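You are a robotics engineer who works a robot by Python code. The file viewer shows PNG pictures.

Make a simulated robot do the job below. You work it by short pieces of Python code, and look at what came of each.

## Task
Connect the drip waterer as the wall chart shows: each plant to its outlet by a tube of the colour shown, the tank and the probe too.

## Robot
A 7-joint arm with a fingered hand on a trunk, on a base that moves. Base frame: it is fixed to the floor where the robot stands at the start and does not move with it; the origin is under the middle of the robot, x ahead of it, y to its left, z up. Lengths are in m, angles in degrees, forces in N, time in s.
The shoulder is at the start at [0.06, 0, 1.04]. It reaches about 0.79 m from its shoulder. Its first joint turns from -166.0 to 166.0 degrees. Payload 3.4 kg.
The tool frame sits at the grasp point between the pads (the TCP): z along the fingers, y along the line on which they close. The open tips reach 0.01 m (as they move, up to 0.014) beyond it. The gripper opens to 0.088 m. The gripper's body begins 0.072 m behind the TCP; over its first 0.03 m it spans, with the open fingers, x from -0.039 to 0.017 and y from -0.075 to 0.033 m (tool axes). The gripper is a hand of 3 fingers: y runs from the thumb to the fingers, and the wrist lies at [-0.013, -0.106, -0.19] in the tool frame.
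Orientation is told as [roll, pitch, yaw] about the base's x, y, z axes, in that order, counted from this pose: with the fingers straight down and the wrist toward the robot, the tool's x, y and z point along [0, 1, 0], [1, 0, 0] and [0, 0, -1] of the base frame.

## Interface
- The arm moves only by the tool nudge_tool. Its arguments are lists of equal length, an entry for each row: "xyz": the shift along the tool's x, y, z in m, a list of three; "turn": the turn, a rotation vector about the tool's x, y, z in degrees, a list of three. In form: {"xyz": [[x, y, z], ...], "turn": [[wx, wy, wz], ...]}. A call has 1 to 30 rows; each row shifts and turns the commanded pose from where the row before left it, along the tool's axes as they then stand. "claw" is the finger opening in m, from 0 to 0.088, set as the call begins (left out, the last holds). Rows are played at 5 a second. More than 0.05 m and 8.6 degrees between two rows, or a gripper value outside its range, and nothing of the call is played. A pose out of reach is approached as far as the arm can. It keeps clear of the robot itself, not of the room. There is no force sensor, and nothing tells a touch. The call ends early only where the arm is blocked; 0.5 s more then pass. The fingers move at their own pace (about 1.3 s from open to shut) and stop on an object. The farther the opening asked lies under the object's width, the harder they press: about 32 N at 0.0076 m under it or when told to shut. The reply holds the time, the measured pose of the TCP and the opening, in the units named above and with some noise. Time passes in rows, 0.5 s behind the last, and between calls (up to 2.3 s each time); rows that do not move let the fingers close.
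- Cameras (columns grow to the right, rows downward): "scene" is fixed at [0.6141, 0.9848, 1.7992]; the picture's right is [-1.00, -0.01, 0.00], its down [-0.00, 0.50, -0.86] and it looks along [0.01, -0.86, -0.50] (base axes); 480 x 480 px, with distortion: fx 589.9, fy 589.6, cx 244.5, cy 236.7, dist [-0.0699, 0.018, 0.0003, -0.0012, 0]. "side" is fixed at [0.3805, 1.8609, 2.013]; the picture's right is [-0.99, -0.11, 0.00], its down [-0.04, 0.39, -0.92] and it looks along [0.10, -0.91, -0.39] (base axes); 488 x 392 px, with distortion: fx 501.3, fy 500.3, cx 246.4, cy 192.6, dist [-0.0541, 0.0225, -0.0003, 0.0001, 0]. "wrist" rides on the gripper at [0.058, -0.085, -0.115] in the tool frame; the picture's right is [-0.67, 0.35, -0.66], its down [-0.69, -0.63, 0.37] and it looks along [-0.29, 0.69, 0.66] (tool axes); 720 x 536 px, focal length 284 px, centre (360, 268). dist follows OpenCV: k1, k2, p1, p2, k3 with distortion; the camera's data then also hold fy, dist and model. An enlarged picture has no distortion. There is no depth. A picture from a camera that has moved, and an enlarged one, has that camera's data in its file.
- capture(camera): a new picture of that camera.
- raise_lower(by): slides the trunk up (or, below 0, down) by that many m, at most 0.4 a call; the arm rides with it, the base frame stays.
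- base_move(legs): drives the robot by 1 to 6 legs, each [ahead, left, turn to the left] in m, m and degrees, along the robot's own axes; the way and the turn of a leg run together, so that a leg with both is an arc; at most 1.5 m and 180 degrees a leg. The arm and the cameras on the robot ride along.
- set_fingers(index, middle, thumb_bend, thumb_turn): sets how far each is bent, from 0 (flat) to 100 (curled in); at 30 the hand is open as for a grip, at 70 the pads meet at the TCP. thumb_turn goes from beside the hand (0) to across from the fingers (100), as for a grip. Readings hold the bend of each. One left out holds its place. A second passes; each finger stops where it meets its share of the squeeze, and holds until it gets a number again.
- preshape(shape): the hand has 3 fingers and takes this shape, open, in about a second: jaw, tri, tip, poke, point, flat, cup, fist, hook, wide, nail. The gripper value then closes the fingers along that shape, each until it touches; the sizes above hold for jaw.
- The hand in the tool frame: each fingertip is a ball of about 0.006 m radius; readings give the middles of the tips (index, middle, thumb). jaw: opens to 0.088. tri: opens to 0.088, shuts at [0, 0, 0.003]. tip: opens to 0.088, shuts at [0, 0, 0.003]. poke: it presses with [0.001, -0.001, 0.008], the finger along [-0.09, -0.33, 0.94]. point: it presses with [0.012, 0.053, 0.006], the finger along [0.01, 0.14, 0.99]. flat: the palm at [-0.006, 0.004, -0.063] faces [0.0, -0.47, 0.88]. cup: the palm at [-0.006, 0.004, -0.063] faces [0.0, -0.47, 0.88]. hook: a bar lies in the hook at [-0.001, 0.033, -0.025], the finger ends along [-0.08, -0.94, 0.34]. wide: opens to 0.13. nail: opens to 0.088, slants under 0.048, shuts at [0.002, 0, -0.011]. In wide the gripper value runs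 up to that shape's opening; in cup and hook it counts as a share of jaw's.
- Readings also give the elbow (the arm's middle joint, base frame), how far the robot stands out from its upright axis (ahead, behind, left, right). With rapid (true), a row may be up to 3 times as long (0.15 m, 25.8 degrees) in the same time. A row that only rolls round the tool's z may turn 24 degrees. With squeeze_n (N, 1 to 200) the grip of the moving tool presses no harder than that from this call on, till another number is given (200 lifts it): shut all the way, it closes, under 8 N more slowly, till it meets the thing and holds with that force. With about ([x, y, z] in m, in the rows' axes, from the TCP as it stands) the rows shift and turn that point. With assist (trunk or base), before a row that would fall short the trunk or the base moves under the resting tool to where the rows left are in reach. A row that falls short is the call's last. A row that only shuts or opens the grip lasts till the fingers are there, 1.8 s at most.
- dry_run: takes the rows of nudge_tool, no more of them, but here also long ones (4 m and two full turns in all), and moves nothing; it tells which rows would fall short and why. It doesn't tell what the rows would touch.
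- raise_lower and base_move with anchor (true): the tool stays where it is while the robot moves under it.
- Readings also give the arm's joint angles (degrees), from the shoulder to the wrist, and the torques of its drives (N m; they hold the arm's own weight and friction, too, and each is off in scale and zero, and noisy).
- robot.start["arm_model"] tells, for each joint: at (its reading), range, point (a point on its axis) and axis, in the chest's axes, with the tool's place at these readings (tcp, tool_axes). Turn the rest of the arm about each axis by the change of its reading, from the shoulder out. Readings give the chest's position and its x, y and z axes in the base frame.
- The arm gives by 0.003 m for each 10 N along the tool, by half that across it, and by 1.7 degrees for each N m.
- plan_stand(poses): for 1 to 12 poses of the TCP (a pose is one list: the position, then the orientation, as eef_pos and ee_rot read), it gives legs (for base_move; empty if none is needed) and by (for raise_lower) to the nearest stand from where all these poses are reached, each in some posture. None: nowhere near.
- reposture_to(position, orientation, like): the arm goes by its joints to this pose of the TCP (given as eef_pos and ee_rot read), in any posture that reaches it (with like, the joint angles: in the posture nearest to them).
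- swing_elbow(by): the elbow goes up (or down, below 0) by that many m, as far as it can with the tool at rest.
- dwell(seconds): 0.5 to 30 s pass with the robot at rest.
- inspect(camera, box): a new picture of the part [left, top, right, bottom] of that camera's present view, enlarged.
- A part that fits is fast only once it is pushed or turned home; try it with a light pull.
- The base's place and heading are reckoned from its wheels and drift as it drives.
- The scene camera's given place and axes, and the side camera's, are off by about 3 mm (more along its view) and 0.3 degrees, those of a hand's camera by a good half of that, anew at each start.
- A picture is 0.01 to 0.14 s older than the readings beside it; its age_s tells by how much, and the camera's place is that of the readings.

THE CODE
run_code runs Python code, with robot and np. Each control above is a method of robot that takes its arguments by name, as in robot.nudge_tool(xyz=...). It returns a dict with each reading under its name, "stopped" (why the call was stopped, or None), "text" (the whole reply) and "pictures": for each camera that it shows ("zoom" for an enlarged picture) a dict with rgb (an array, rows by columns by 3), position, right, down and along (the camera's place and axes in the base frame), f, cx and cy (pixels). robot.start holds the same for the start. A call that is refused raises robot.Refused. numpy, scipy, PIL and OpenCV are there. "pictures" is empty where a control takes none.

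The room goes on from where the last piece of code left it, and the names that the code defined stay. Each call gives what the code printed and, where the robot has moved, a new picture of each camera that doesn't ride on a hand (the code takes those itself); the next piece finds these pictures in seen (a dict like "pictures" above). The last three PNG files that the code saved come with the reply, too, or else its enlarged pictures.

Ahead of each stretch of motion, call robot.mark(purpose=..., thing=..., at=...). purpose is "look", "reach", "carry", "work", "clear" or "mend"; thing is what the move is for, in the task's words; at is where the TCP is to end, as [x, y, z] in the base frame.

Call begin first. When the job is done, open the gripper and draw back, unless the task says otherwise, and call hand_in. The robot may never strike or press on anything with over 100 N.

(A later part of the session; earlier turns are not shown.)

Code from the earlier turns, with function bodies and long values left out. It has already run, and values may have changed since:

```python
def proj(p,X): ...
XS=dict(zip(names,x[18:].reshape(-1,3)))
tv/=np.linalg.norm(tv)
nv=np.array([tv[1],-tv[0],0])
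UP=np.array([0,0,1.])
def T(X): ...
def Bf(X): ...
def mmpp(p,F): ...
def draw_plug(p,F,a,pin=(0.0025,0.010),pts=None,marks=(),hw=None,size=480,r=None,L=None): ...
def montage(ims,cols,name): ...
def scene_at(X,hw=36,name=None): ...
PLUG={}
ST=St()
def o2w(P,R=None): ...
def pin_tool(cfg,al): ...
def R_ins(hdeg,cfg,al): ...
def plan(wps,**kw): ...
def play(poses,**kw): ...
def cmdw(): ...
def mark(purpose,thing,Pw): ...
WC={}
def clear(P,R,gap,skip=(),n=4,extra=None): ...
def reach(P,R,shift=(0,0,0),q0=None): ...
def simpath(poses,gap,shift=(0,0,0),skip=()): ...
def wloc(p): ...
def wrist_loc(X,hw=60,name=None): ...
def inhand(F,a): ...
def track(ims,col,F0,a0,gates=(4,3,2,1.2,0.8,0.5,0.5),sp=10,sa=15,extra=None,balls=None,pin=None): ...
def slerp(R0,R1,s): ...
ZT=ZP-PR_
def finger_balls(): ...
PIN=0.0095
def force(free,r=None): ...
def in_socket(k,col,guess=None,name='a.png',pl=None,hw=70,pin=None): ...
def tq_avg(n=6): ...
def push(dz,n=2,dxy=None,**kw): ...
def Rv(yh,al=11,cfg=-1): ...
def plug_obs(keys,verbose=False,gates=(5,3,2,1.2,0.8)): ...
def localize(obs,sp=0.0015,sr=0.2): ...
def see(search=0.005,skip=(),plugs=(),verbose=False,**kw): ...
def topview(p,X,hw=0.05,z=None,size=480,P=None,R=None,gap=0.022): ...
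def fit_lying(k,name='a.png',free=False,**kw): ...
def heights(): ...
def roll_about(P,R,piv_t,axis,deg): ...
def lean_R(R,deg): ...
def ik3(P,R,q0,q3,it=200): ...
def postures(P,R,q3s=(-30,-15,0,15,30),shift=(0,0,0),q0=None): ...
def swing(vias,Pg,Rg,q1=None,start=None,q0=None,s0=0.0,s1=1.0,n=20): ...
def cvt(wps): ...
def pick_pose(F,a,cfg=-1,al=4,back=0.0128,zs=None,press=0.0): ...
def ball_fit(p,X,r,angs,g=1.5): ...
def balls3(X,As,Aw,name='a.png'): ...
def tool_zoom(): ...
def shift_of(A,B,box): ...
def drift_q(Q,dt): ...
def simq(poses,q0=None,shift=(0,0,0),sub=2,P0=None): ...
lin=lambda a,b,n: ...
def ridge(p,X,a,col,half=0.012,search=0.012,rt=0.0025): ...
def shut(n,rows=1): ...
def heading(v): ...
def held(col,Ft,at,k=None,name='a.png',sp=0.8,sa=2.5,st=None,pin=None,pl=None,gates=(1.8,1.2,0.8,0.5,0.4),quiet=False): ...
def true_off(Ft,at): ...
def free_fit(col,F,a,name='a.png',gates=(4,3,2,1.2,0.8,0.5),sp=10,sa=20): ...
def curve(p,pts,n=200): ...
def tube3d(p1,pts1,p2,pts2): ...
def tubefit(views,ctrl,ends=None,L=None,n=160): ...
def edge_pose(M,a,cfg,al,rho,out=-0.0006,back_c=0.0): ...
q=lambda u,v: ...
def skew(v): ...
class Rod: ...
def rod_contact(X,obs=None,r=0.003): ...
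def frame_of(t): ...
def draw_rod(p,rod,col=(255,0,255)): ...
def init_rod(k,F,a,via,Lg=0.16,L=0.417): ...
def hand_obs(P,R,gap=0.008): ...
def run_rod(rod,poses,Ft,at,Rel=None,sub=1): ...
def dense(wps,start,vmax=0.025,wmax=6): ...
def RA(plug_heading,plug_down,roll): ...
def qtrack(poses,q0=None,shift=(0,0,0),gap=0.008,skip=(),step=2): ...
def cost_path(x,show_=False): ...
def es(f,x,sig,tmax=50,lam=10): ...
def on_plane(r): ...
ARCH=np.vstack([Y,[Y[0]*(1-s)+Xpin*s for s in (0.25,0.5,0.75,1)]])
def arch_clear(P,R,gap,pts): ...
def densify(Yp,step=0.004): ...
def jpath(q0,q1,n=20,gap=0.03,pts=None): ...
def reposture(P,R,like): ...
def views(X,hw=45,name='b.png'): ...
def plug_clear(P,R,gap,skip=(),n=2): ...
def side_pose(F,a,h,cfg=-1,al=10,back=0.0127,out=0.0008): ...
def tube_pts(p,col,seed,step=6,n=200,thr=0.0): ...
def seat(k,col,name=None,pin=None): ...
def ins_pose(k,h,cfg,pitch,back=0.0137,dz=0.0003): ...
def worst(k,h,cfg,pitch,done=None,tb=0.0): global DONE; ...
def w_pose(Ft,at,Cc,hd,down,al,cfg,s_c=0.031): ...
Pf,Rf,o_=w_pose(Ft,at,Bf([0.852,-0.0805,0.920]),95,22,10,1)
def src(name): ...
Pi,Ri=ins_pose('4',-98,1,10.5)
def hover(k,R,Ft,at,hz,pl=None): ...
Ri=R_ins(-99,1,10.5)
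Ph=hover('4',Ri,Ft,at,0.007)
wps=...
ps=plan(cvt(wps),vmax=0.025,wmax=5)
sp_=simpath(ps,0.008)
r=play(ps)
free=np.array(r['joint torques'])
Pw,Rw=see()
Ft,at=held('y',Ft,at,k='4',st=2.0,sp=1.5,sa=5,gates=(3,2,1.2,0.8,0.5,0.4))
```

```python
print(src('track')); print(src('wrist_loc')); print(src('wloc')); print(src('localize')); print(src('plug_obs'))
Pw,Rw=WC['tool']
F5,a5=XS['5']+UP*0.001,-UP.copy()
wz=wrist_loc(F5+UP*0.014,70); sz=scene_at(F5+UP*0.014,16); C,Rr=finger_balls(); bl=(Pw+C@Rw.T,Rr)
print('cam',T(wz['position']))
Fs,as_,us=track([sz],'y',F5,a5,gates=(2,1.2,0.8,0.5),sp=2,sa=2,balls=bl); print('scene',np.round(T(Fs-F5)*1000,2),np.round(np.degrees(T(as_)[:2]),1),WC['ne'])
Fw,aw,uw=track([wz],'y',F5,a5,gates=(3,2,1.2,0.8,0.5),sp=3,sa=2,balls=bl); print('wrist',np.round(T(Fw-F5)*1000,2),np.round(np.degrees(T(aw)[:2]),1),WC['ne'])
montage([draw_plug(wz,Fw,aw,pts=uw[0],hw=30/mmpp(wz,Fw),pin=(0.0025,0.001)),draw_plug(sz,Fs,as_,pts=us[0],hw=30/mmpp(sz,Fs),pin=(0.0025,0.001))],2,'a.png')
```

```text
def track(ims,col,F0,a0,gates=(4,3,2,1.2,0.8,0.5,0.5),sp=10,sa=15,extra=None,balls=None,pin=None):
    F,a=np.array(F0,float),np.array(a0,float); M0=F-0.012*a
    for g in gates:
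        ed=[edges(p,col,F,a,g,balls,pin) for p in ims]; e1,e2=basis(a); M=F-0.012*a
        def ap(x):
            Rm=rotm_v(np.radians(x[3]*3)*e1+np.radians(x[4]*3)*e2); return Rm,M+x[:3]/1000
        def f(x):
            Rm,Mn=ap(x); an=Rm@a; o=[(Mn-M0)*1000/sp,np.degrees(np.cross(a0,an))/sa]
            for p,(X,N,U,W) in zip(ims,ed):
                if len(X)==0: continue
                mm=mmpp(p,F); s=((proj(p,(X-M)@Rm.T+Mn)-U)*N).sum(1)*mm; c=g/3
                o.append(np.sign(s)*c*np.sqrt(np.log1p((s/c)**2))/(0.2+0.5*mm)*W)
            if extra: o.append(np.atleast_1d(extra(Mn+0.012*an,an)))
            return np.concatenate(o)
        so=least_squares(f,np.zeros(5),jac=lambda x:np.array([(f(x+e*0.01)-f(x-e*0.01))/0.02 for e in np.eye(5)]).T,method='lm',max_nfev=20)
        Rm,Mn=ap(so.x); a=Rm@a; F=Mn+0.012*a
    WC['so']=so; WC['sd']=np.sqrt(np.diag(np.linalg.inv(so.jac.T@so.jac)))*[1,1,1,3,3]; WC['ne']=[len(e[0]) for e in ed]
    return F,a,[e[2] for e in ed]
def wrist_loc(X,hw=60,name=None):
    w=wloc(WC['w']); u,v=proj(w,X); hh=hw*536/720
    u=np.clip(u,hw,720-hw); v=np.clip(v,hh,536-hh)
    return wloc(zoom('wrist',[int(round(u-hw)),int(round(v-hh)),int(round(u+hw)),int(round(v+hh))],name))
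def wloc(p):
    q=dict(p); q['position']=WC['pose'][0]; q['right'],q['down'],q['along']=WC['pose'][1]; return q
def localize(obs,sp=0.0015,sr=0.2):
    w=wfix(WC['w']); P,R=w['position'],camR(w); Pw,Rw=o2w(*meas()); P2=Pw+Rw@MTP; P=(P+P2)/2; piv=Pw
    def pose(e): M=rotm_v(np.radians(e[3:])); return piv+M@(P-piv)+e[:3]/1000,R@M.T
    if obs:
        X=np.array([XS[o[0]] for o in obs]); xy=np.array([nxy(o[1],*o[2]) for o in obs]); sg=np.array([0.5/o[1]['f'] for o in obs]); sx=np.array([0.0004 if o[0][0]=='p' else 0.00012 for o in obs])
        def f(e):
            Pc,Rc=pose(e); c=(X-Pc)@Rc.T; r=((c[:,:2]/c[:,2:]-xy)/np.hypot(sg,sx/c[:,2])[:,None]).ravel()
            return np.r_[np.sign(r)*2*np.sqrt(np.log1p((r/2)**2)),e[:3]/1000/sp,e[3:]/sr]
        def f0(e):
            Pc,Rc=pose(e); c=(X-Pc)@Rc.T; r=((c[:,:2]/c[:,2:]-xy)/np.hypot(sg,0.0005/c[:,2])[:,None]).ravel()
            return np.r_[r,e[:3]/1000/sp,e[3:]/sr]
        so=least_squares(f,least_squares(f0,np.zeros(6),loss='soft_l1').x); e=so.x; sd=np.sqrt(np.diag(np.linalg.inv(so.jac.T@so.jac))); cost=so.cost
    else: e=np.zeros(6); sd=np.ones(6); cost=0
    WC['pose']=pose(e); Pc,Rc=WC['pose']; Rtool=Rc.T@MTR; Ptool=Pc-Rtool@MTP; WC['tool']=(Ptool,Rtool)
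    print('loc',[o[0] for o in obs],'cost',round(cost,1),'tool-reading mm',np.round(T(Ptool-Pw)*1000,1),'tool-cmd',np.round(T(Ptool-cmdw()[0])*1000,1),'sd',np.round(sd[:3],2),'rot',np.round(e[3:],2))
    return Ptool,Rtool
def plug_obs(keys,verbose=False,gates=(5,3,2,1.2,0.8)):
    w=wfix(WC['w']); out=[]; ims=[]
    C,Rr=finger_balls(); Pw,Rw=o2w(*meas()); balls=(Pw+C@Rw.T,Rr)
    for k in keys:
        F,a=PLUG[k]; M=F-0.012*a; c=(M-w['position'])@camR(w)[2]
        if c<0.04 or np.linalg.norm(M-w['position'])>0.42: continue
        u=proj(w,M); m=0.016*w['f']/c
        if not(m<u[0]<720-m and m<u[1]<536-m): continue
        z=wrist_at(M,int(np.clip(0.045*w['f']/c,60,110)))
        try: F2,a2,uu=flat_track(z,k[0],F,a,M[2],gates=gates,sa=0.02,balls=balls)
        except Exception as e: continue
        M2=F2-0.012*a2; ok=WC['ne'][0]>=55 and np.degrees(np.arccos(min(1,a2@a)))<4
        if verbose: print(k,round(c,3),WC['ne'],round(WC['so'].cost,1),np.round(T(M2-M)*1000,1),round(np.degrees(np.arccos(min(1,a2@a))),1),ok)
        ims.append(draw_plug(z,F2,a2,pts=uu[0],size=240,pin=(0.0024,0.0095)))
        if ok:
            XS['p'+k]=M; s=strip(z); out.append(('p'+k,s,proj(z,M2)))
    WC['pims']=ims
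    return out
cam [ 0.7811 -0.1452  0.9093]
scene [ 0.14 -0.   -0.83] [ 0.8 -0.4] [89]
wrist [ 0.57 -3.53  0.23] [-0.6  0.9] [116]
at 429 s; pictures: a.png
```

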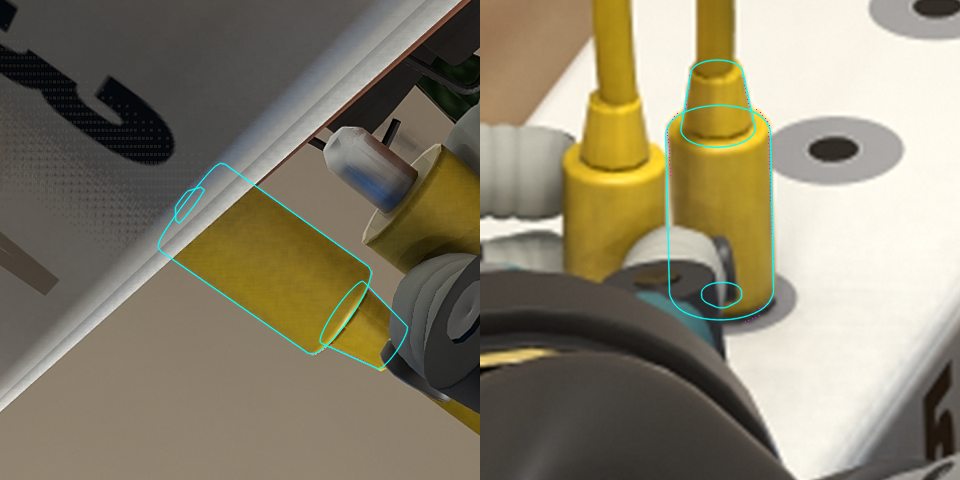

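```python
import cv2
def tmatch(p,Xa,Xb,hw_mm=(8,9,5),show_=True):
    """image of a thing at Xa searched near Xb: gives the found pixel offset from the prediction, in mm (right, down)"""
    mm=mmpp(p,Xa); ua,ub=proj(p,Xa),proj(p,Xb); sc=mmpp(p,Xa)/mmpp(p,Xb); im=p['rgb'].astype(np.float32)
    w,up_,dn=[int(v/mm) for v in hw_mm]; m=int(3/mm)
    def crop(u,s,mg): 
        gx,gy=np.meshgrid(np.arange(-w-mg,w+mg+1),np.arange(-up_-mg,dn+mg+1)); return cv2.remap(im,(u[0]+gx*s).astype(np.float32),(u[1]+gy*s).astype(np.float32),cv2.INTER_LINEAR)
    A=crop(ua,1,0); B=crop(ub,sc,m); f=lambda x:cv2.GaussianBlur(x[...,1]-x[...,2]*1.0,(0,0),2)
    res=cv2.matchTemplate(f(B),f(A),cv2.TM_CCOEFF_NORMED); j,i=np.unravel_index(res.argmax(),res.shape)
    return np.array([i-m,j-m])*mm,res.max(),A,B
Fh,ah=Pw+Rw@Ft,Rw@at
out=[]
for _ in range(3):
    sz=scene_at((F5+Fh)/2+UP*0.026,9)
    o,s,A,B=tmatch(sz,F5+UP*0.024,Fh-0.024*ah,hw_mm=(7.5,9,3.5)); out.append(o); print(np.round(o,2),round(s,3))
q=draw_plug(sz,F5,a5,hw=20/mmpp(sz,F5),size=700,pin=(0.0025,0.001))
from PIL import Image
im=sz['rgb'].copy()
for X in (F5+UP*0.024,Fh-0.024*ah,F5+UP*0.032,Fh-0.032*ah):
    u=proj(sz,X); cv2.drawMarker(im,(int(round(u[0])),int(round(u[1]))),(0,0,255),cv2.MARKER_CROSS,14,1)
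Image.fromarray(im).resize((900,900),Image.LANCZOS).save('a.png'); print(im.shape,mmpp(sz,F5), T(sz['down']))
```

```text
[-0.39 -0.78] 0.952
[-0.39 -0.78] 0.952
[-0.39 -0.78] 0.952
(480, 480, 3) 0.19510480455624277 [-0.1426  0.4838 -0.8635]
at 429 s; pictures: a.png
```

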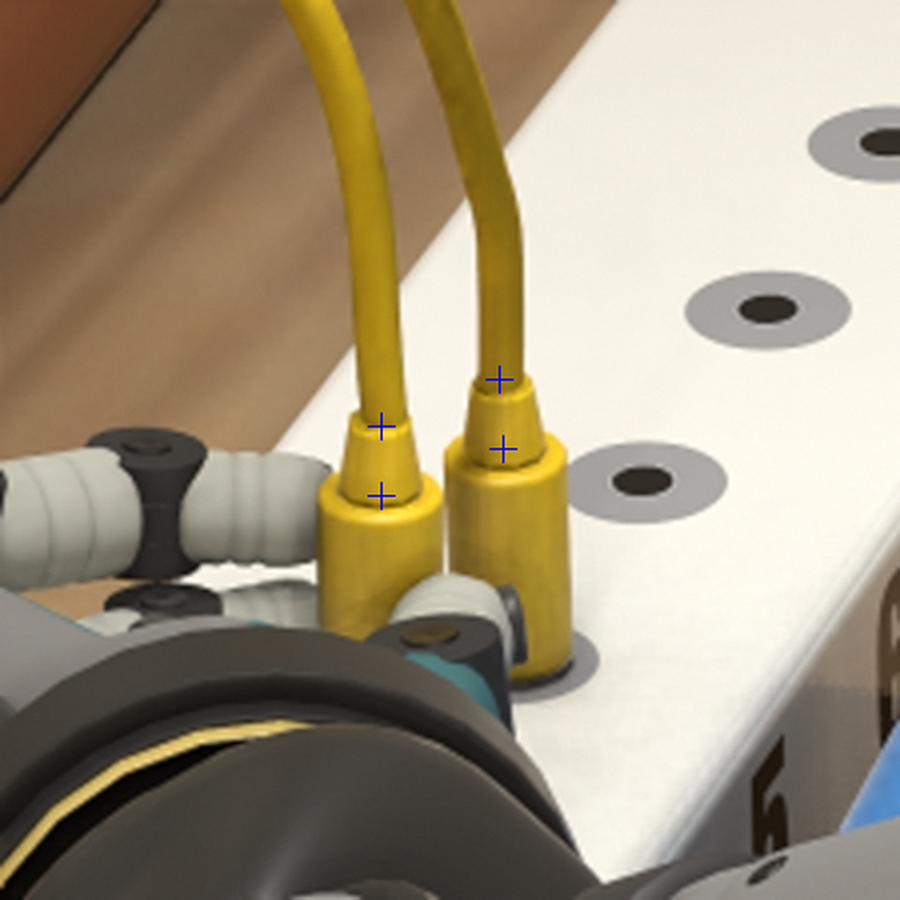

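```python
w=wloc(WC['w']); im=w['rgb'].copy()
def mk(X,c=(255,0,255)):
    if (X-w['position'])@w['along']>0.01:
        u=proj(w,X); cv2.drawMarker(im,(int(round(u[0])),int(round(u[1]))),c,cv2.MARKER_CROSS,10,1)
for k in '12345678': mk(Bf([0.820,T(XS[k])[1],0.90]))
for k in ('g2b','r1b','r2b'): mk(PLUG[k][0]); mk(PLUG[k][0]-0.024*PLUG[k][1])
for d,t in((.787,-.212),(.672,-.212),(.787,-.343)):
    for z in(ZT,.955): mk(Bf([d,t,z]),(0,255,255))
for k in 'ABCDEFGH': mk(XS[k],(0,255,0))
Image.fromarray(im).resize((1440,1072),Image.LANCZOS).save('a.png')
```

```text
at 429 s; pictures: a.png
```

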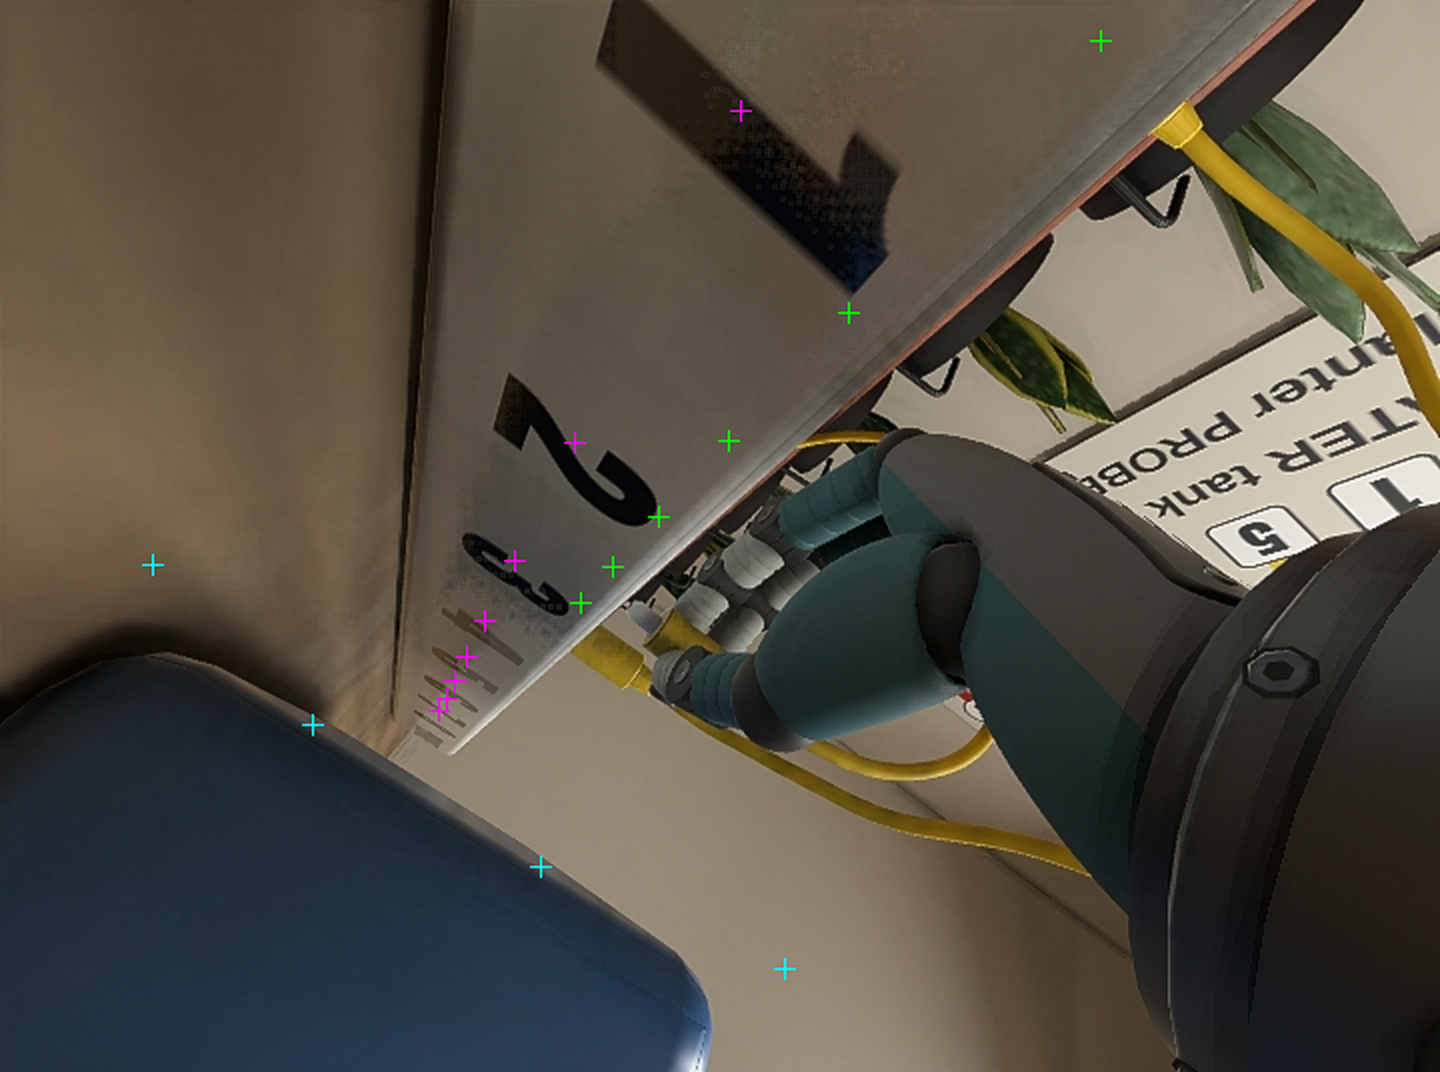

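```python
def rect_face(p,d,t0,t1,z0,z1,px=0.0001):
    ts=np.arange(t0,t1,-px); zs=np.arange(z1,z0,-px); Tt,Zz=np.meshgrid(ts,zs)
    X=d*nv[None,None]+Tt[...,None]*tv+Zz[...,None]*UP; X=X+(Bf([0,0,0]))
    U=proj(p,X.reshape(-1,3)).reshape(len(zs),len(ts),2).astype(np.float32)
    return cv2.remap(p['rgb'],U[...,0],U[...,1],cv2.INTER_CUBIC)
print(Bf([0,0,0]),T(Bf([0.8,-0.2,0.9])))
tiles=[]
for k in '1234':
    tk=T(XS[k])[1]; Xk=Bf([0.820,tk,0.90]); hw={'1':130,'2':70,'3':60,'4':60}[k]
    p=wrist_loc(Xk,hw); im=rect_face(p,0.820,tk+0.016,tk-0.016,0.880,0.922,px=0.00008).astype(float); im=np.clip((im-im.min())/(np.percentile(im,95)-im.min())*255,0,255).astype(np.uint8).copy()
    for mm_ in range(-10,11,2): cv2.line(im,(200+int(mm_*12.5),0),(200+int(mm_*12.5),12 if mm_ else 525),(255,0,0),1)
    tiles.append(im[:525,:400])
Image.fromarray(np.hstack(tiles)).save('a.png')
print([np.round(T(XS[k]),4) for k in ['IN','1','2','3','4','5','6','7','8','PR']])
```

```text
[0. 0. 0.] [ 0.8 -0.2  0.9]
[array([ 0.8477, -0.108 ,  0.9198]), array([ 0.8468, -0.1627,  0.9198]), array([ 0.8463, -0.2028,  0.9198]), array([ 0.8458, -0.2429,  0.9198]), array([ 0.8453, -0.283 ,  0.9198]), array([ 0.8449, -0.3231,  0.9198]), array([ 0.8442, -0.3632,  0.9198]), array([ 0.8437, -0.4033,  0.9198]), array([ 0.8432, -0.4434,  0.9198]), array([ 0.8426, -0.4955,  0.9198])]
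at 429 s; pictures: a.png
```

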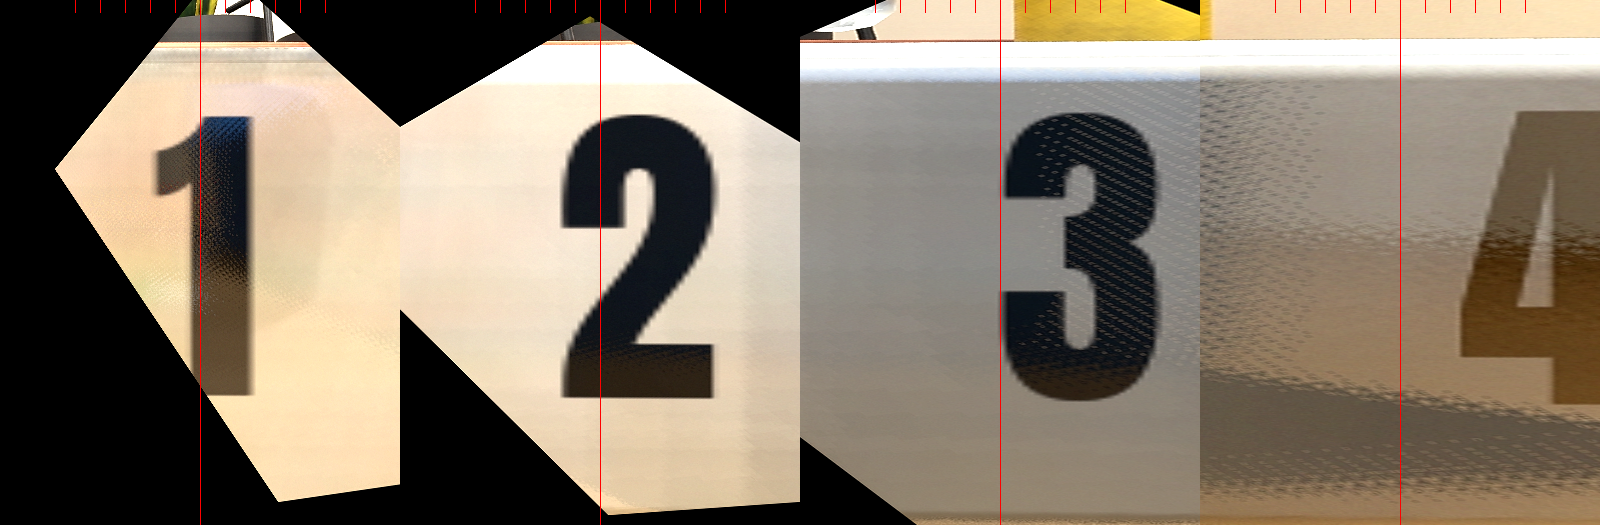

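```python
r=push(0.0043,n=2.5,dxy=Bf([-0.0003,0.0028,0])); print(force(free))
Pw,Rw=see()
Ft,at=held('y',Ft,at,k='4',st=2.0,sp=1.0,sa=3,gates=(2,1.2,0.8,0.5,0.4)); true_off(Ft,at)
Pw,Rw=WC['tool']; Fh,ah=Pw+Rw@Ft,Rw@at
sz=scene_at((F5+Fh)/2+UP*0.026,9); print(tmatch(sz,F5+UP*0.024,Fh-0.024*ah,hw_mm=(7.5,9,3.5))[:2])
wz=wrist_loc(F5+UP*0.014,70); C,Rr=finger_balls(); bl=(Pw+C@Rw.T,Rr)
Fw,aw,uw=track([wz],'y',F5,a5,gates=(3,2,1.2,0.8,0.5),sp=3,sa=2,balls=bl); print('wrist',np.round(T(Fw-F5)*1000,2),np.round(np.degrees(T(aw)[:2]),1),WC['ne'])
def label_ray(k):
    """t of the middle of the outlet's number, on the plane d=0.820, with the camera pose as last seen"""
    tk=T(XS[k])[1]; cam=T(WC['pose'][0]); dk=0.8185+0.0128*(tk+0.163); p=wrist_loc(Bf([dk,tk,0.90]),int(np.clip(5.5/np.linalg.norm(cam-[dk,tk,0.9]),60,140)))
    im=rect_face(p,dk,tk+0.012,tk-0.012,0.8925,0.9135,px=0.0001).astype(float); g=im.mean(2); valid=g>1
    gg=np.where(valid,g,np.nan); rel=gg/np.nanpercentile(gg,75,axis=1)[:,None]; col=np.nan_to_num(rel,nan=1)<0.6; prof=col.mean(0); i=np.where(prof>0.06)[0]
    return (tk+0.012-0.0001*(i[0]+i[-1])/2)-(tk+0.00035),(i[-1]-i[0])*0.1,(cam[1]-tk)/(dk-cam[0]),im.astype(np.uint8)
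L=[label_ray(k) for k in '123']; print([(round(l[0]*1000,2),round(l[1],1),round(l[2],2)) for l in L],'fit slope,icpt',np.round(np.polyfit([l[2] for l in L],[l[0]*1000 for l in L],1),2))
```

```text
t 430.4 stopped None TCP(dtz) [ 0.8469 -0.2795  0.944 ] off cmd mm [-0.2 -0.5 -0.2] deg [ 0.2 -0.  -0.1] gap 0.0077
  q [-9.4, 62.0, -30.1, 69.7, -86.3, 42.0, 48.5] tq [-0.06, -11.6, -2.21, -5.64, -0.31, 0.85, 0.09] elbow [0.515  0.0202 1.1351] tips [[0.0057, 0.0104, 0.0028], [-0.0084, 0.0101, 0.0029], [0.001, -0.0098, 0.0016]] [67.0, 66.0, 67.0, 100.0]
[-0.4  0.   1.1]
loc [] cost 0 tool-reading mm [-2.   0.4  0.4] tool-cmd [-2.3 -0.1  0.3] sd [1. 1. 1.] rot [0. 0. 0.]
in hand F [ 0.0109 -0.0007  0.0062] a [0.9847 0.028  0.1721] alpha 9.9 behind [ 5.4 19.2 10.8] outward [ 2.5 -0.   2.8] give [-1.  -1.2 -4. ] sd [0.19 0.97 0.24 1.94 1.91] [29, 52]
  cost 1.8 scene shift mm [ 1.   0.6 -1.1] tool-cmd [-1.3  0.5 -0.9]
  pin tip - socket mm [-0.46  0.5   2.14] face - socket [-0.76  0.45 11.64] tilt deg [1.8 0.3]
  nominal tips: behind [ 5.6 20.2 10.8] outward [ 1.8 -0.8  1.4]
(array([-0.3875, -0.9688]), np.float32(0.9680055))
wrist [ 0.89 -3.33 -0.91] [-0.7  0.6] [95]
[(np.float64(0.5), np.float64(7.1), np.float64(0.54)), (np.float64(0.75), np.float64(11.4), np.float64(1.63)), (np.float64(1.45), np.float64(11.4), np.float64(2.75))] fit slope,icpt [0.43 0.2 ]
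at 430 s; pictures: scene, side, a.png
```

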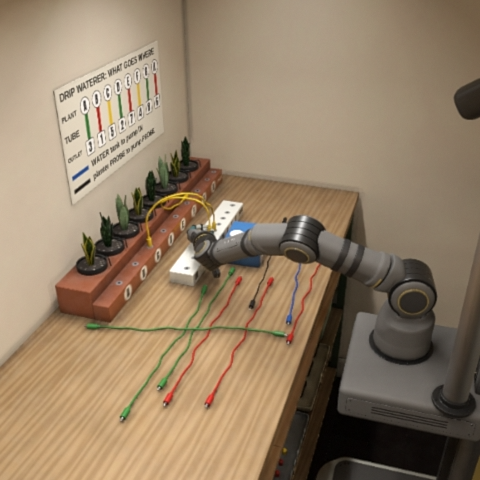

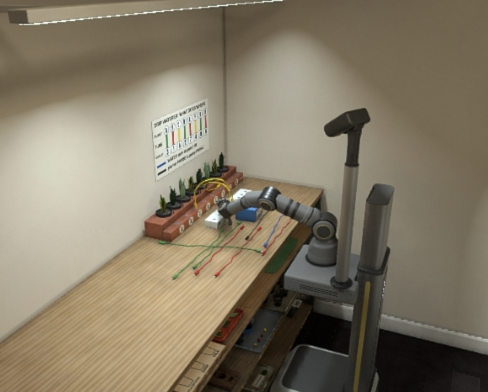

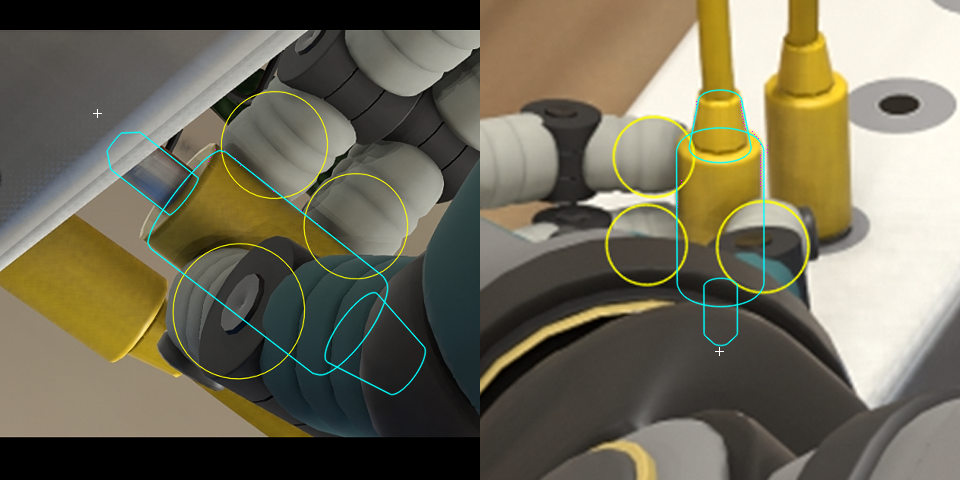

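```python
mark('work','second yellow tube into outlet 4',ins_pose('4',-99,1,10.5)[0])
free=np.array(ST.last['joint torques'])
r=push(0.0055,n=3); print(force(free))
def check4(Ft,at):
    Pw,Rw=see(); Ft,at=held('y',Ft,at,k='4',st=2.0,sp=0.6,sa=3,gates=(1.2,0.8,0.5,0.4)); true_off(Ft,at)
    Pw,Rw=WC['tool']; Fh,ah=Pw+Rw@Ft,Rw@at
    sz=scene_at((F5+Fh)/2+UP*0.026,9); o=tmatch(sz,F5+UP*0.024,Fh-0.024*ah,hw_mm=(7.5,9,3.5))[:2]; print('template',o,'-> face above plug 5 by',round((Fh-F5)[2]*1000-o[0][1]/0.8635,2))
    return Ft,at
Ft,at=check4(np.array([0.0118,-0.0006,0.0063]),at)
```

```text
t 431.5 stopped None TCP(dtz) [ 0.8467 -0.2797  0.9392] off cmd mm [-0.4 -0.6  0.5] deg [ 0.2 -0.  -0.1] gap 0.0077
  q [-9.3, 62.8, -30.1, 69.2, -86.3, 42.1, 48.9] tq [-0.03, -10.67, -1.63, -5.1, -0.11, 0.49, 0.19] elbow [0.5156 0.0197 1.1409] tips [[0.0057, 0.0104, 0.0028], [-0.0084, 0.0101, 0.0029], [0.0, -0.0098, 0.0016]] [67.0, 67.0, 67.0, 100.0]
[-0.4  0.3  1.9]
loc [] cost 0 tool-reading mm [-0.9  0.3  0.3] tool-cmd [-1.3 -0.4  0.8] sd [1. 1. 1.] rot [0. 0. 0.]
in hand F [ 0.0115 -0.0012  0.0067] a [ 0.9787 -0.0134  0.2049] alpha 11.8 behind [ 6.6 20.4 12.2] outward [ 2.7 -0.3  2.7] give [-0.6 -1.4 -4.2] sd [0.12 0.59 0.39 2.28 2.06] [30, 50]
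  cost 1.9 scene shift mm [ 0.8 -0.2  0.2] tool-cmd [-0.5 -0.6  1. ]
  pin tip - socket mm [-0.72 -1.1  -2.16] face - socket [-0.57 -0.91  7.33] tilt deg [-0.9 -1.2]
  nominal tips: behind [ 6.3 20.9 11.5] outward [ 2.  -1.1  1.4]
template (array([-0.1938, -0.7751]), np.float32(0.98511904)) -> face above plug 5 by 7.25
at 431 s; pictures: scene, side, a.png
```

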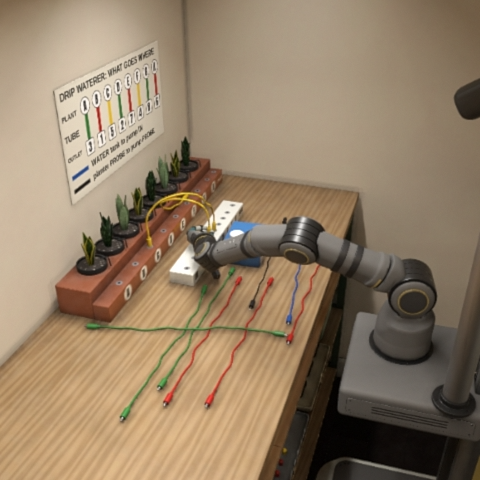

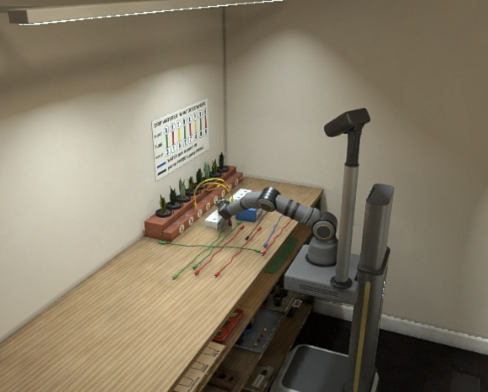

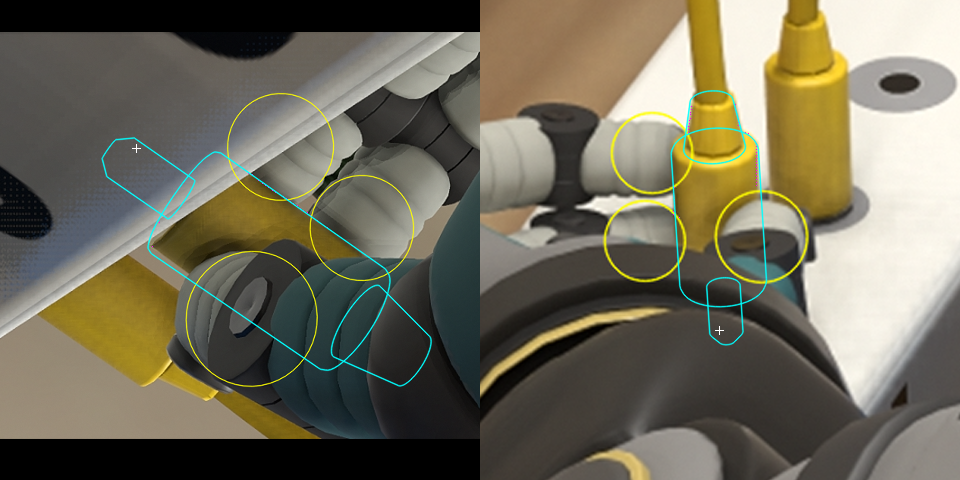

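```python
r=push(0.0028,n=2,dxy=Bf([-0.0003,-0.0002,0])); print(force(free))
Ft,at=check4(Ft,at)
```

```text
t 432.3 stopped None TCP(dtz) [ 0.845  -0.279   0.9369] off cmd mm [-1.8  0.2  1. ] deg [ 0.1 -0.1 -0.1] gap 0.0077
  q [-9.4, 63.0, -30.2, 69.4, -86.5, 42.1, 49.4] tq [0.44, -9.84, -1.35, -2.8, 0.23, 0.27, 0.19] elbow [0.5165 0.0188 1.1339] tips [[0.0057, 0.0104, 0.0028], [-0.0084, 0.0101, 0.0029], [0.0, -0.0098, 0.0016]] [67.0, 67.0, 67.0, 100.0]
[ 4.8 -1.3  3.1]
loc [] cost 0 tool-reading mm [-0.5  0.4  1.7] tool-cmd [-2.3  0.6  2.8] sd [1. 1. 1.] rot [0. 0. 0.]
in hand F [ 0.0115 -0.0011  0.0066] a [ 0.98   -0.0051  0.1991] alpha 11.5 behind [ 6.5 20.3 12.2] outward [ 2.6 -0.3  2.6] give [-0.8 -1.4 -4.1] sd [0.13 0.59 0.6  2.4  2.23] [19, 52]
  cost 0.5 scene shift mm [ 1.3  0.2 -0.1] tool-cmd [-1.   0.8  2.7]
  pin tip - socket mm [-1.28  0.11 -3.31] face - socket [-1.23  0.29  6.19] tilt deg [-0.3 -1.1]
  nominal tips: behind [ 6.3 20.9 11.5] outward [ 1.9 -1.1  1.3]
template (array([ 0.    , -0.5813]), np.float32(0.97950155)) -> face above plug 5 by 5.88
at 432 s; pictures: scene, side, a.png
```

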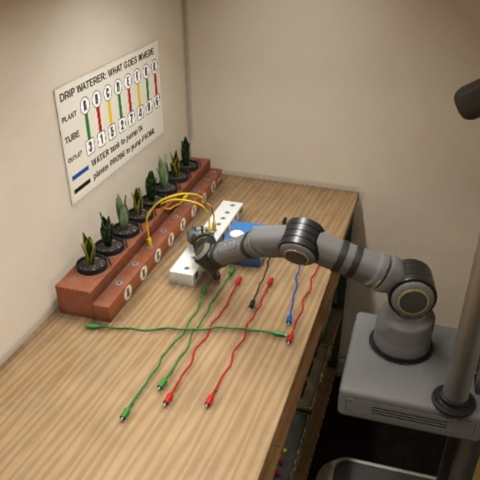

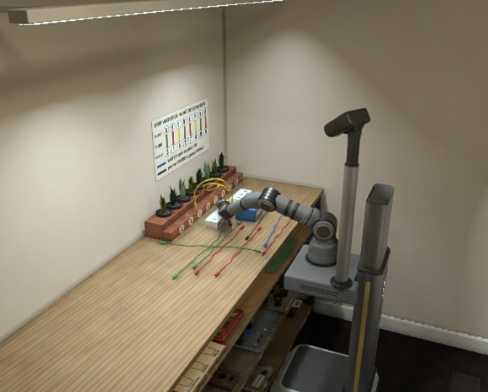

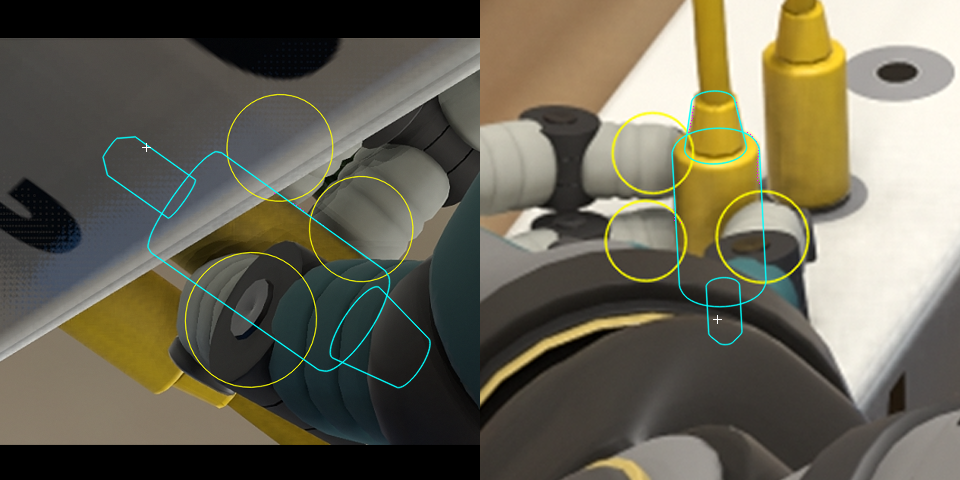

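```python
shut(26)
r=push(0.0075,n=4,dxy=Bf([0.0007,0.0001,0])); print(force(free))
Ft,at=check4(Ft,at)
```

```text
t 433.0 stopped None TCP(dtz) [ 0.8484 -0.2793  0.9368] off cmd mm [ 1.6 -0.   0.9] deg [-0.1 -0.1 -0.1] gap 0.0067
  q [-9.4, 63.3, -30.3, 69.2, -86.6, 42.1, 49.6] tq [0.56, -10.24, -1.84, -2.83, 0.14, 0.3, 0.18] elbow [0.5138 0.0205 1.1345] tips [[0.0051, 0.0095, 0.0037], [-0.0084, 0.0101, 0.0029], [-0.0009, -0.0094, 0.0017]] [67.0, 66.0, 67.0, 100.0]
t 434.8 stopped None TCP(dtz) [ 0.8496 -0.2739  0.9301] off cmd mm [2.1 5.2 1.7] deg [0.2 0.1 0.2] gap 0.0052
  q [-9.6, 64.2, -30.0, 68.7, -86.5, 42.3, 50.1] tq [3.44, -9.56, -3.27, -1.43, 0.41, 1.38, 0.06] elbow [0.5197 0.0213 1.1283] tips [[0.0036, 0.0036, 0.0012], [-0.0098, 0.005, 0.0007], [-0.002, 0.0021, -0.0021]] [72.0, 71.0, 71.0, 100.0]
[8.8 2.1 2.3]
loc [] cost 0 tool-reading mm [-0.7  0.1  2.5] tool-cmd [1.3 5.3 4.3] sd [1. 1. 1.] rot [0. 0. 0.]
in hand F [ 0.0115 -0.0011  0.0066] a [ 0.98   -0.0051  0.1991] alpha 11.5 behind [ 8.8 22.1 15. ] outward [3.7 1.5 5.8] give [-6.6 -6.4 -6.7] sd [0.6 0.6 0.6 3.  3. ] [0, 63]
  cost 0.0 scene shift mm [-5.2 -5.3  5.5] tool-cmd [-3.9 -0.   9.8]
  pin tip - socket mm [-3.34 -0.62 -3.7 ] face - socket [-3.32 -0.43  5.8 ] tilt deg [-0.1 -1.1]
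  nominal tips: behind [ 6.3 20.9 11.5] outward [ 1.9 -1.1  1.3]
template (array([ 0.1938, -0.9688]), np.float32(0.7806584)) -> face above plug 5 by 5.93
at 435 s; pictures: scene, side, a.png
```

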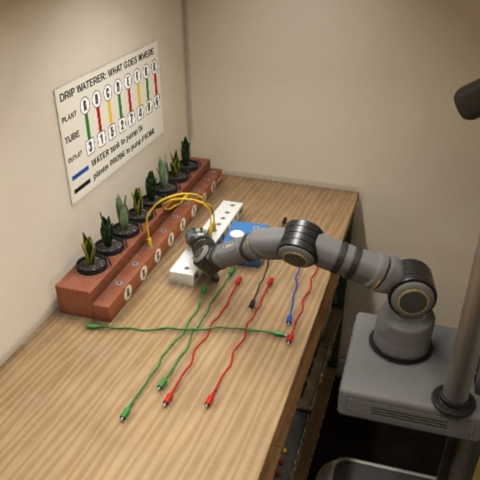

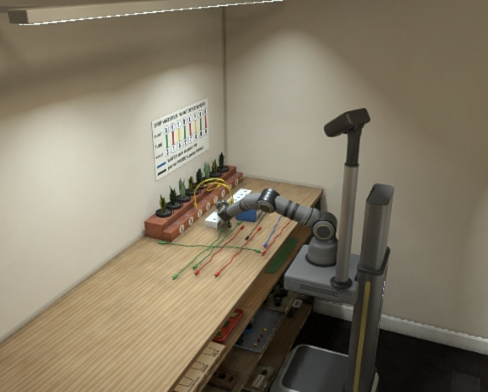

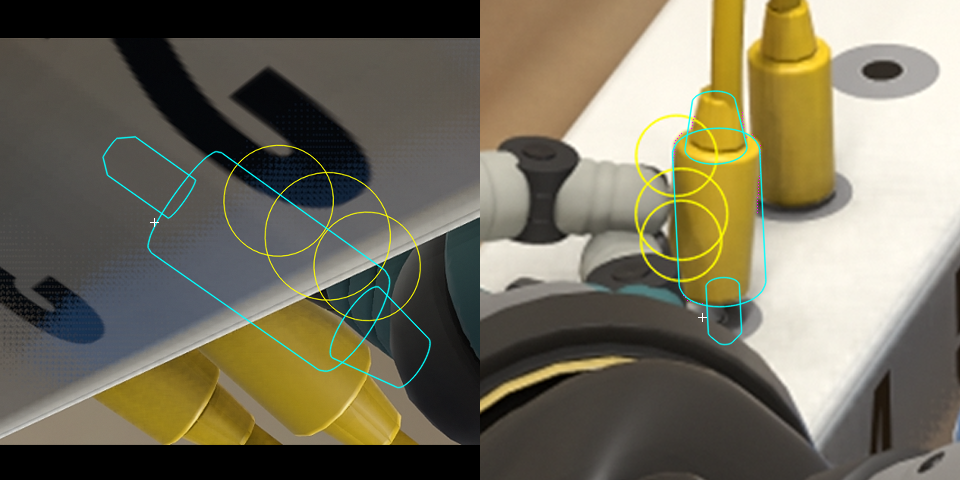

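```python
Pw,Rw=see()
F,a=in_socket('4','y',guess=(0.006,0,4))
views(XS['4']+UP*0.015,hw=22)
print(T(cmdw()[0]),T(WC['tool'][0]))
```

```text
loc [] cost 0 tool-reading mm [-1.6 -0.3  2.3] tool-cmd [0.4 5.  4.1] sd [1. 1. 1.] rot [0. 0. 0.]
in hand F [ 0.0062 -0.0014  0.0113] a [ 0.9986  0.0521 -0.0102] alpha -0.6 behind [ 2.3 15.6  7.9] outward [10.1 10.8 13.5] give [-1.2  0.4  0.7] sd [0.06 0.21 0.12 0.89 0.74] [43, 89]
  face - socket [-0.19 -0.85  4.41] tilt deg (pin toward d,t) [ 5.1 10.3]
[ 0.8475 -0.2791  0.9284] [ 0.8479 -0.2742  0.9324]
at 435 s; pictures: a.png, b.png
```

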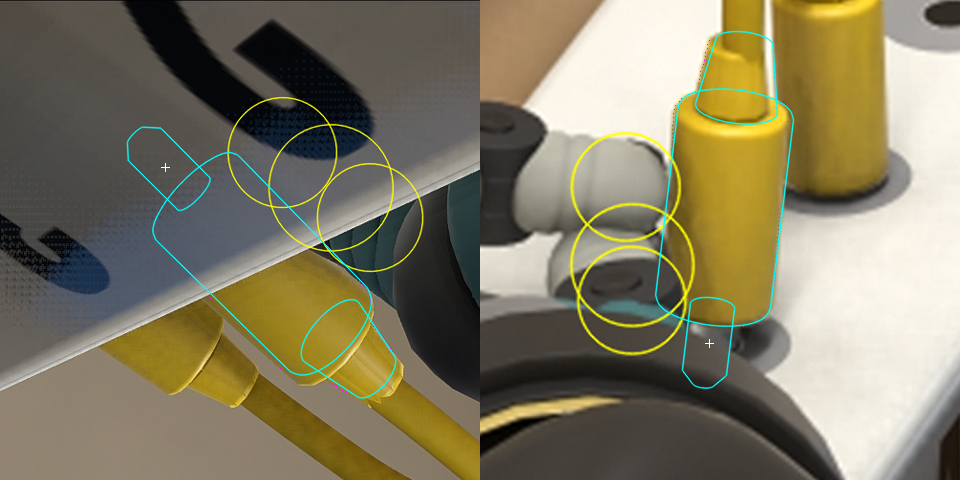

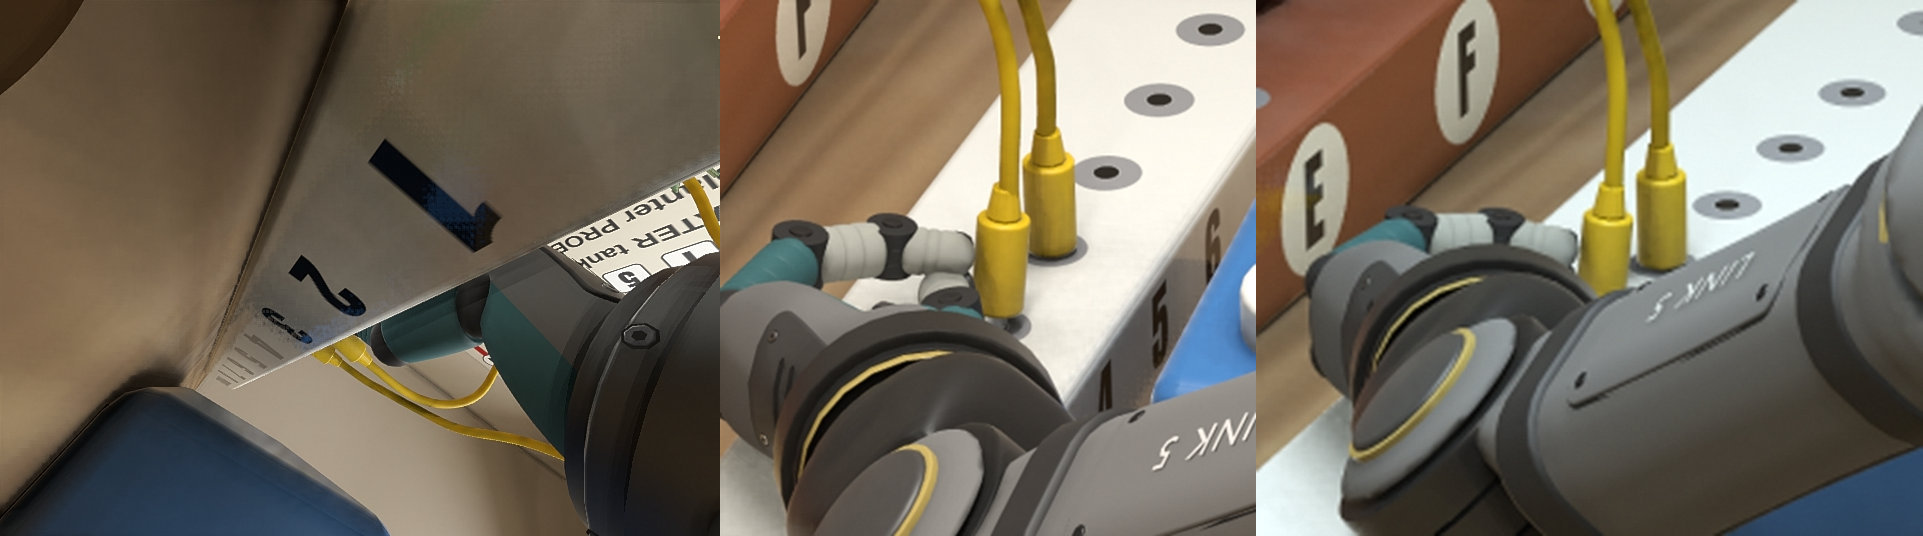

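```python
ims=[]
for k in ('4','6','8','PR'):
    p=scene_at(XS[k],9); im=p['rgb'].copy()
    for kk in ('3','4','5','6','7','8','PR'):
        u=proj(p,XS[kk]); cv2.drawMarker(im,(int(round(u[0])),int(round(u[1]))),(255,0,255),cv2.MARKER_CROSS,14,1)
    ims.append(im)
Image.fromarray(np.hstack(ims)).save('a.png')
print(src('sock_obs'))
```

```text
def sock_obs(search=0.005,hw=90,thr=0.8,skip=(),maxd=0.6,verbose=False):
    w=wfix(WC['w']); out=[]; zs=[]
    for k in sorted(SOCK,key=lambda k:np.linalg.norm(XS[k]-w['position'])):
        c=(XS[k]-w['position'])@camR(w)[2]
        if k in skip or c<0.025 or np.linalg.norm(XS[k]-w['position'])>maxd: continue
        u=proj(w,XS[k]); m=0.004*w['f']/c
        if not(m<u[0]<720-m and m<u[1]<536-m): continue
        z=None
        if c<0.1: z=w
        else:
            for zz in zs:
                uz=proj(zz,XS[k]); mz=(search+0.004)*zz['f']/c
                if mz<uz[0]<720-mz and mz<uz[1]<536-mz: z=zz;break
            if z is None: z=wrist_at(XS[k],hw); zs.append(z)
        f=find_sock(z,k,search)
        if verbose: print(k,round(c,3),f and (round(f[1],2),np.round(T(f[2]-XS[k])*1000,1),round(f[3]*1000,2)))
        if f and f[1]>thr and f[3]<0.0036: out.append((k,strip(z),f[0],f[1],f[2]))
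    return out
at 435 s; pictures: a.png
```

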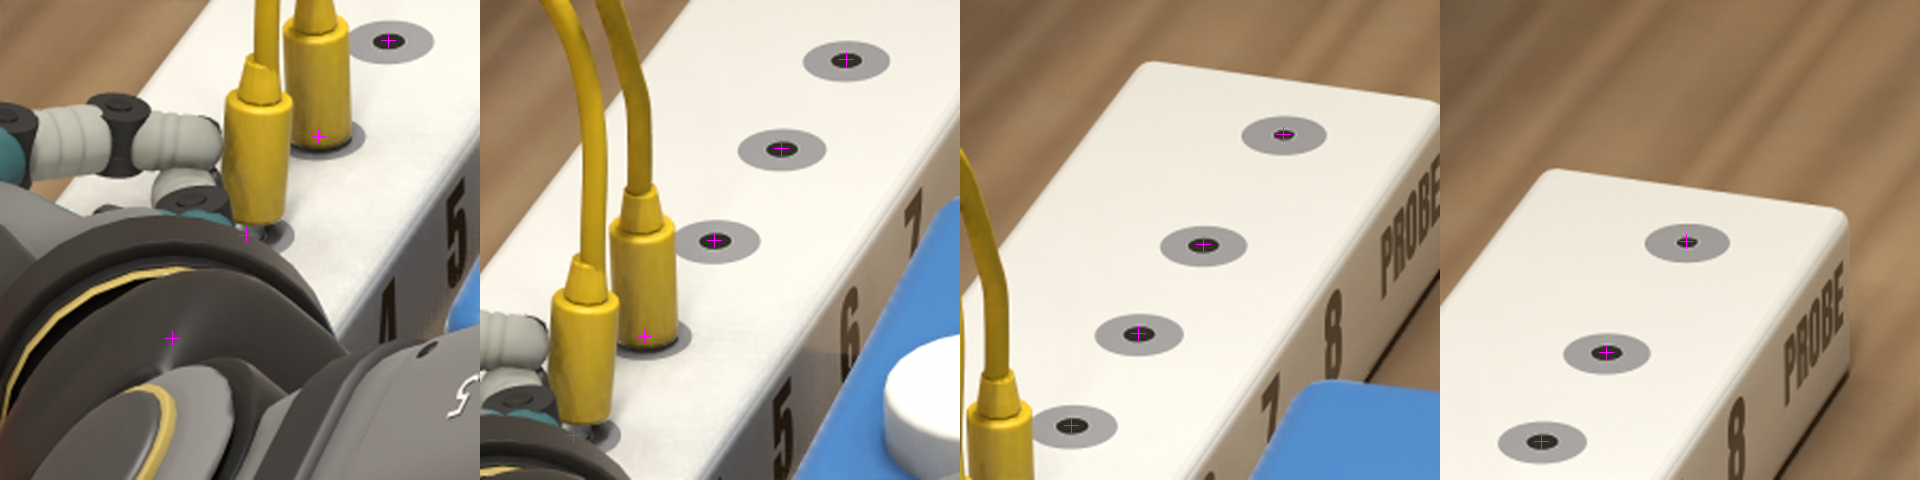

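```python
Pc,Rc=cmdw()
mark('mend','yellow plug half in outlet 4',Pc+UP*0.007)
ps=plan([(Pc+tv*0.001,Rc,2),(Pc+UP*0.0075+Bf([-0.0008,-0.0006,0]),Rc,2)])
r=play(ps,claw=0.021,squeeze_n=14); print(force(free))
Pw,Rw=see()
F,a=in_socket('4','y',guess=(0.005,0,0)); true_off(*inhand(F,a))
views(XS['4']+UP*0.015,hw=22)
```

```text
t 437.6 stopped None TCP(dtz) [ 0.8472 -0.2791  0.9353] off cmd mm [ 0.5  0.6 -0.6] deg [ 0.  -0.1 -0.2] gap 0.0202
  q [-9.4, 63.4, -30.4, 69.3, -86.6, 42.1, 49.8] tq [0.49, -11.58, -2.16, -5.95, -0.25, 0.63, 0.01] elbow [0.5186 0.0214 1.1365] tips [[0.0054, 0.016, 0.0038], [-0.009, 0.0174, 0.004], [-0.0001, -0.0171, 0.0034]] [60.0, 60.0, 60.0, 100.0]
[-2.1  1.7  0.6]
loc [] cost 0 tool-reading mm [-0.8  0.3  0.6] tool-cmd [-0.3  0.9  0.1] sd [1. 1. 1.] rot [0. 0. 0.]
in hand F [ 0.0097 -0.0012  0.0066] a [0.9864 0.0404 0.1591] alpha 9.2 behind [ 4.  18.1 10.8] outward [ 2.1 -0.4  1.6] give [5.  6.9 2.2] sd [0.06 0.23 0.14 0.96 0.75] [34, 91]
  face - socket [-0.82 -0.39  5.4 ] tilt deg (pin toward d,t) [2.7 0.8]
  nominal tips: behind [ 4.4 19.1  9.6] outward [2.4 0.  2.1]
at 438 s; pictures: scene, side, a.png, b.png
```

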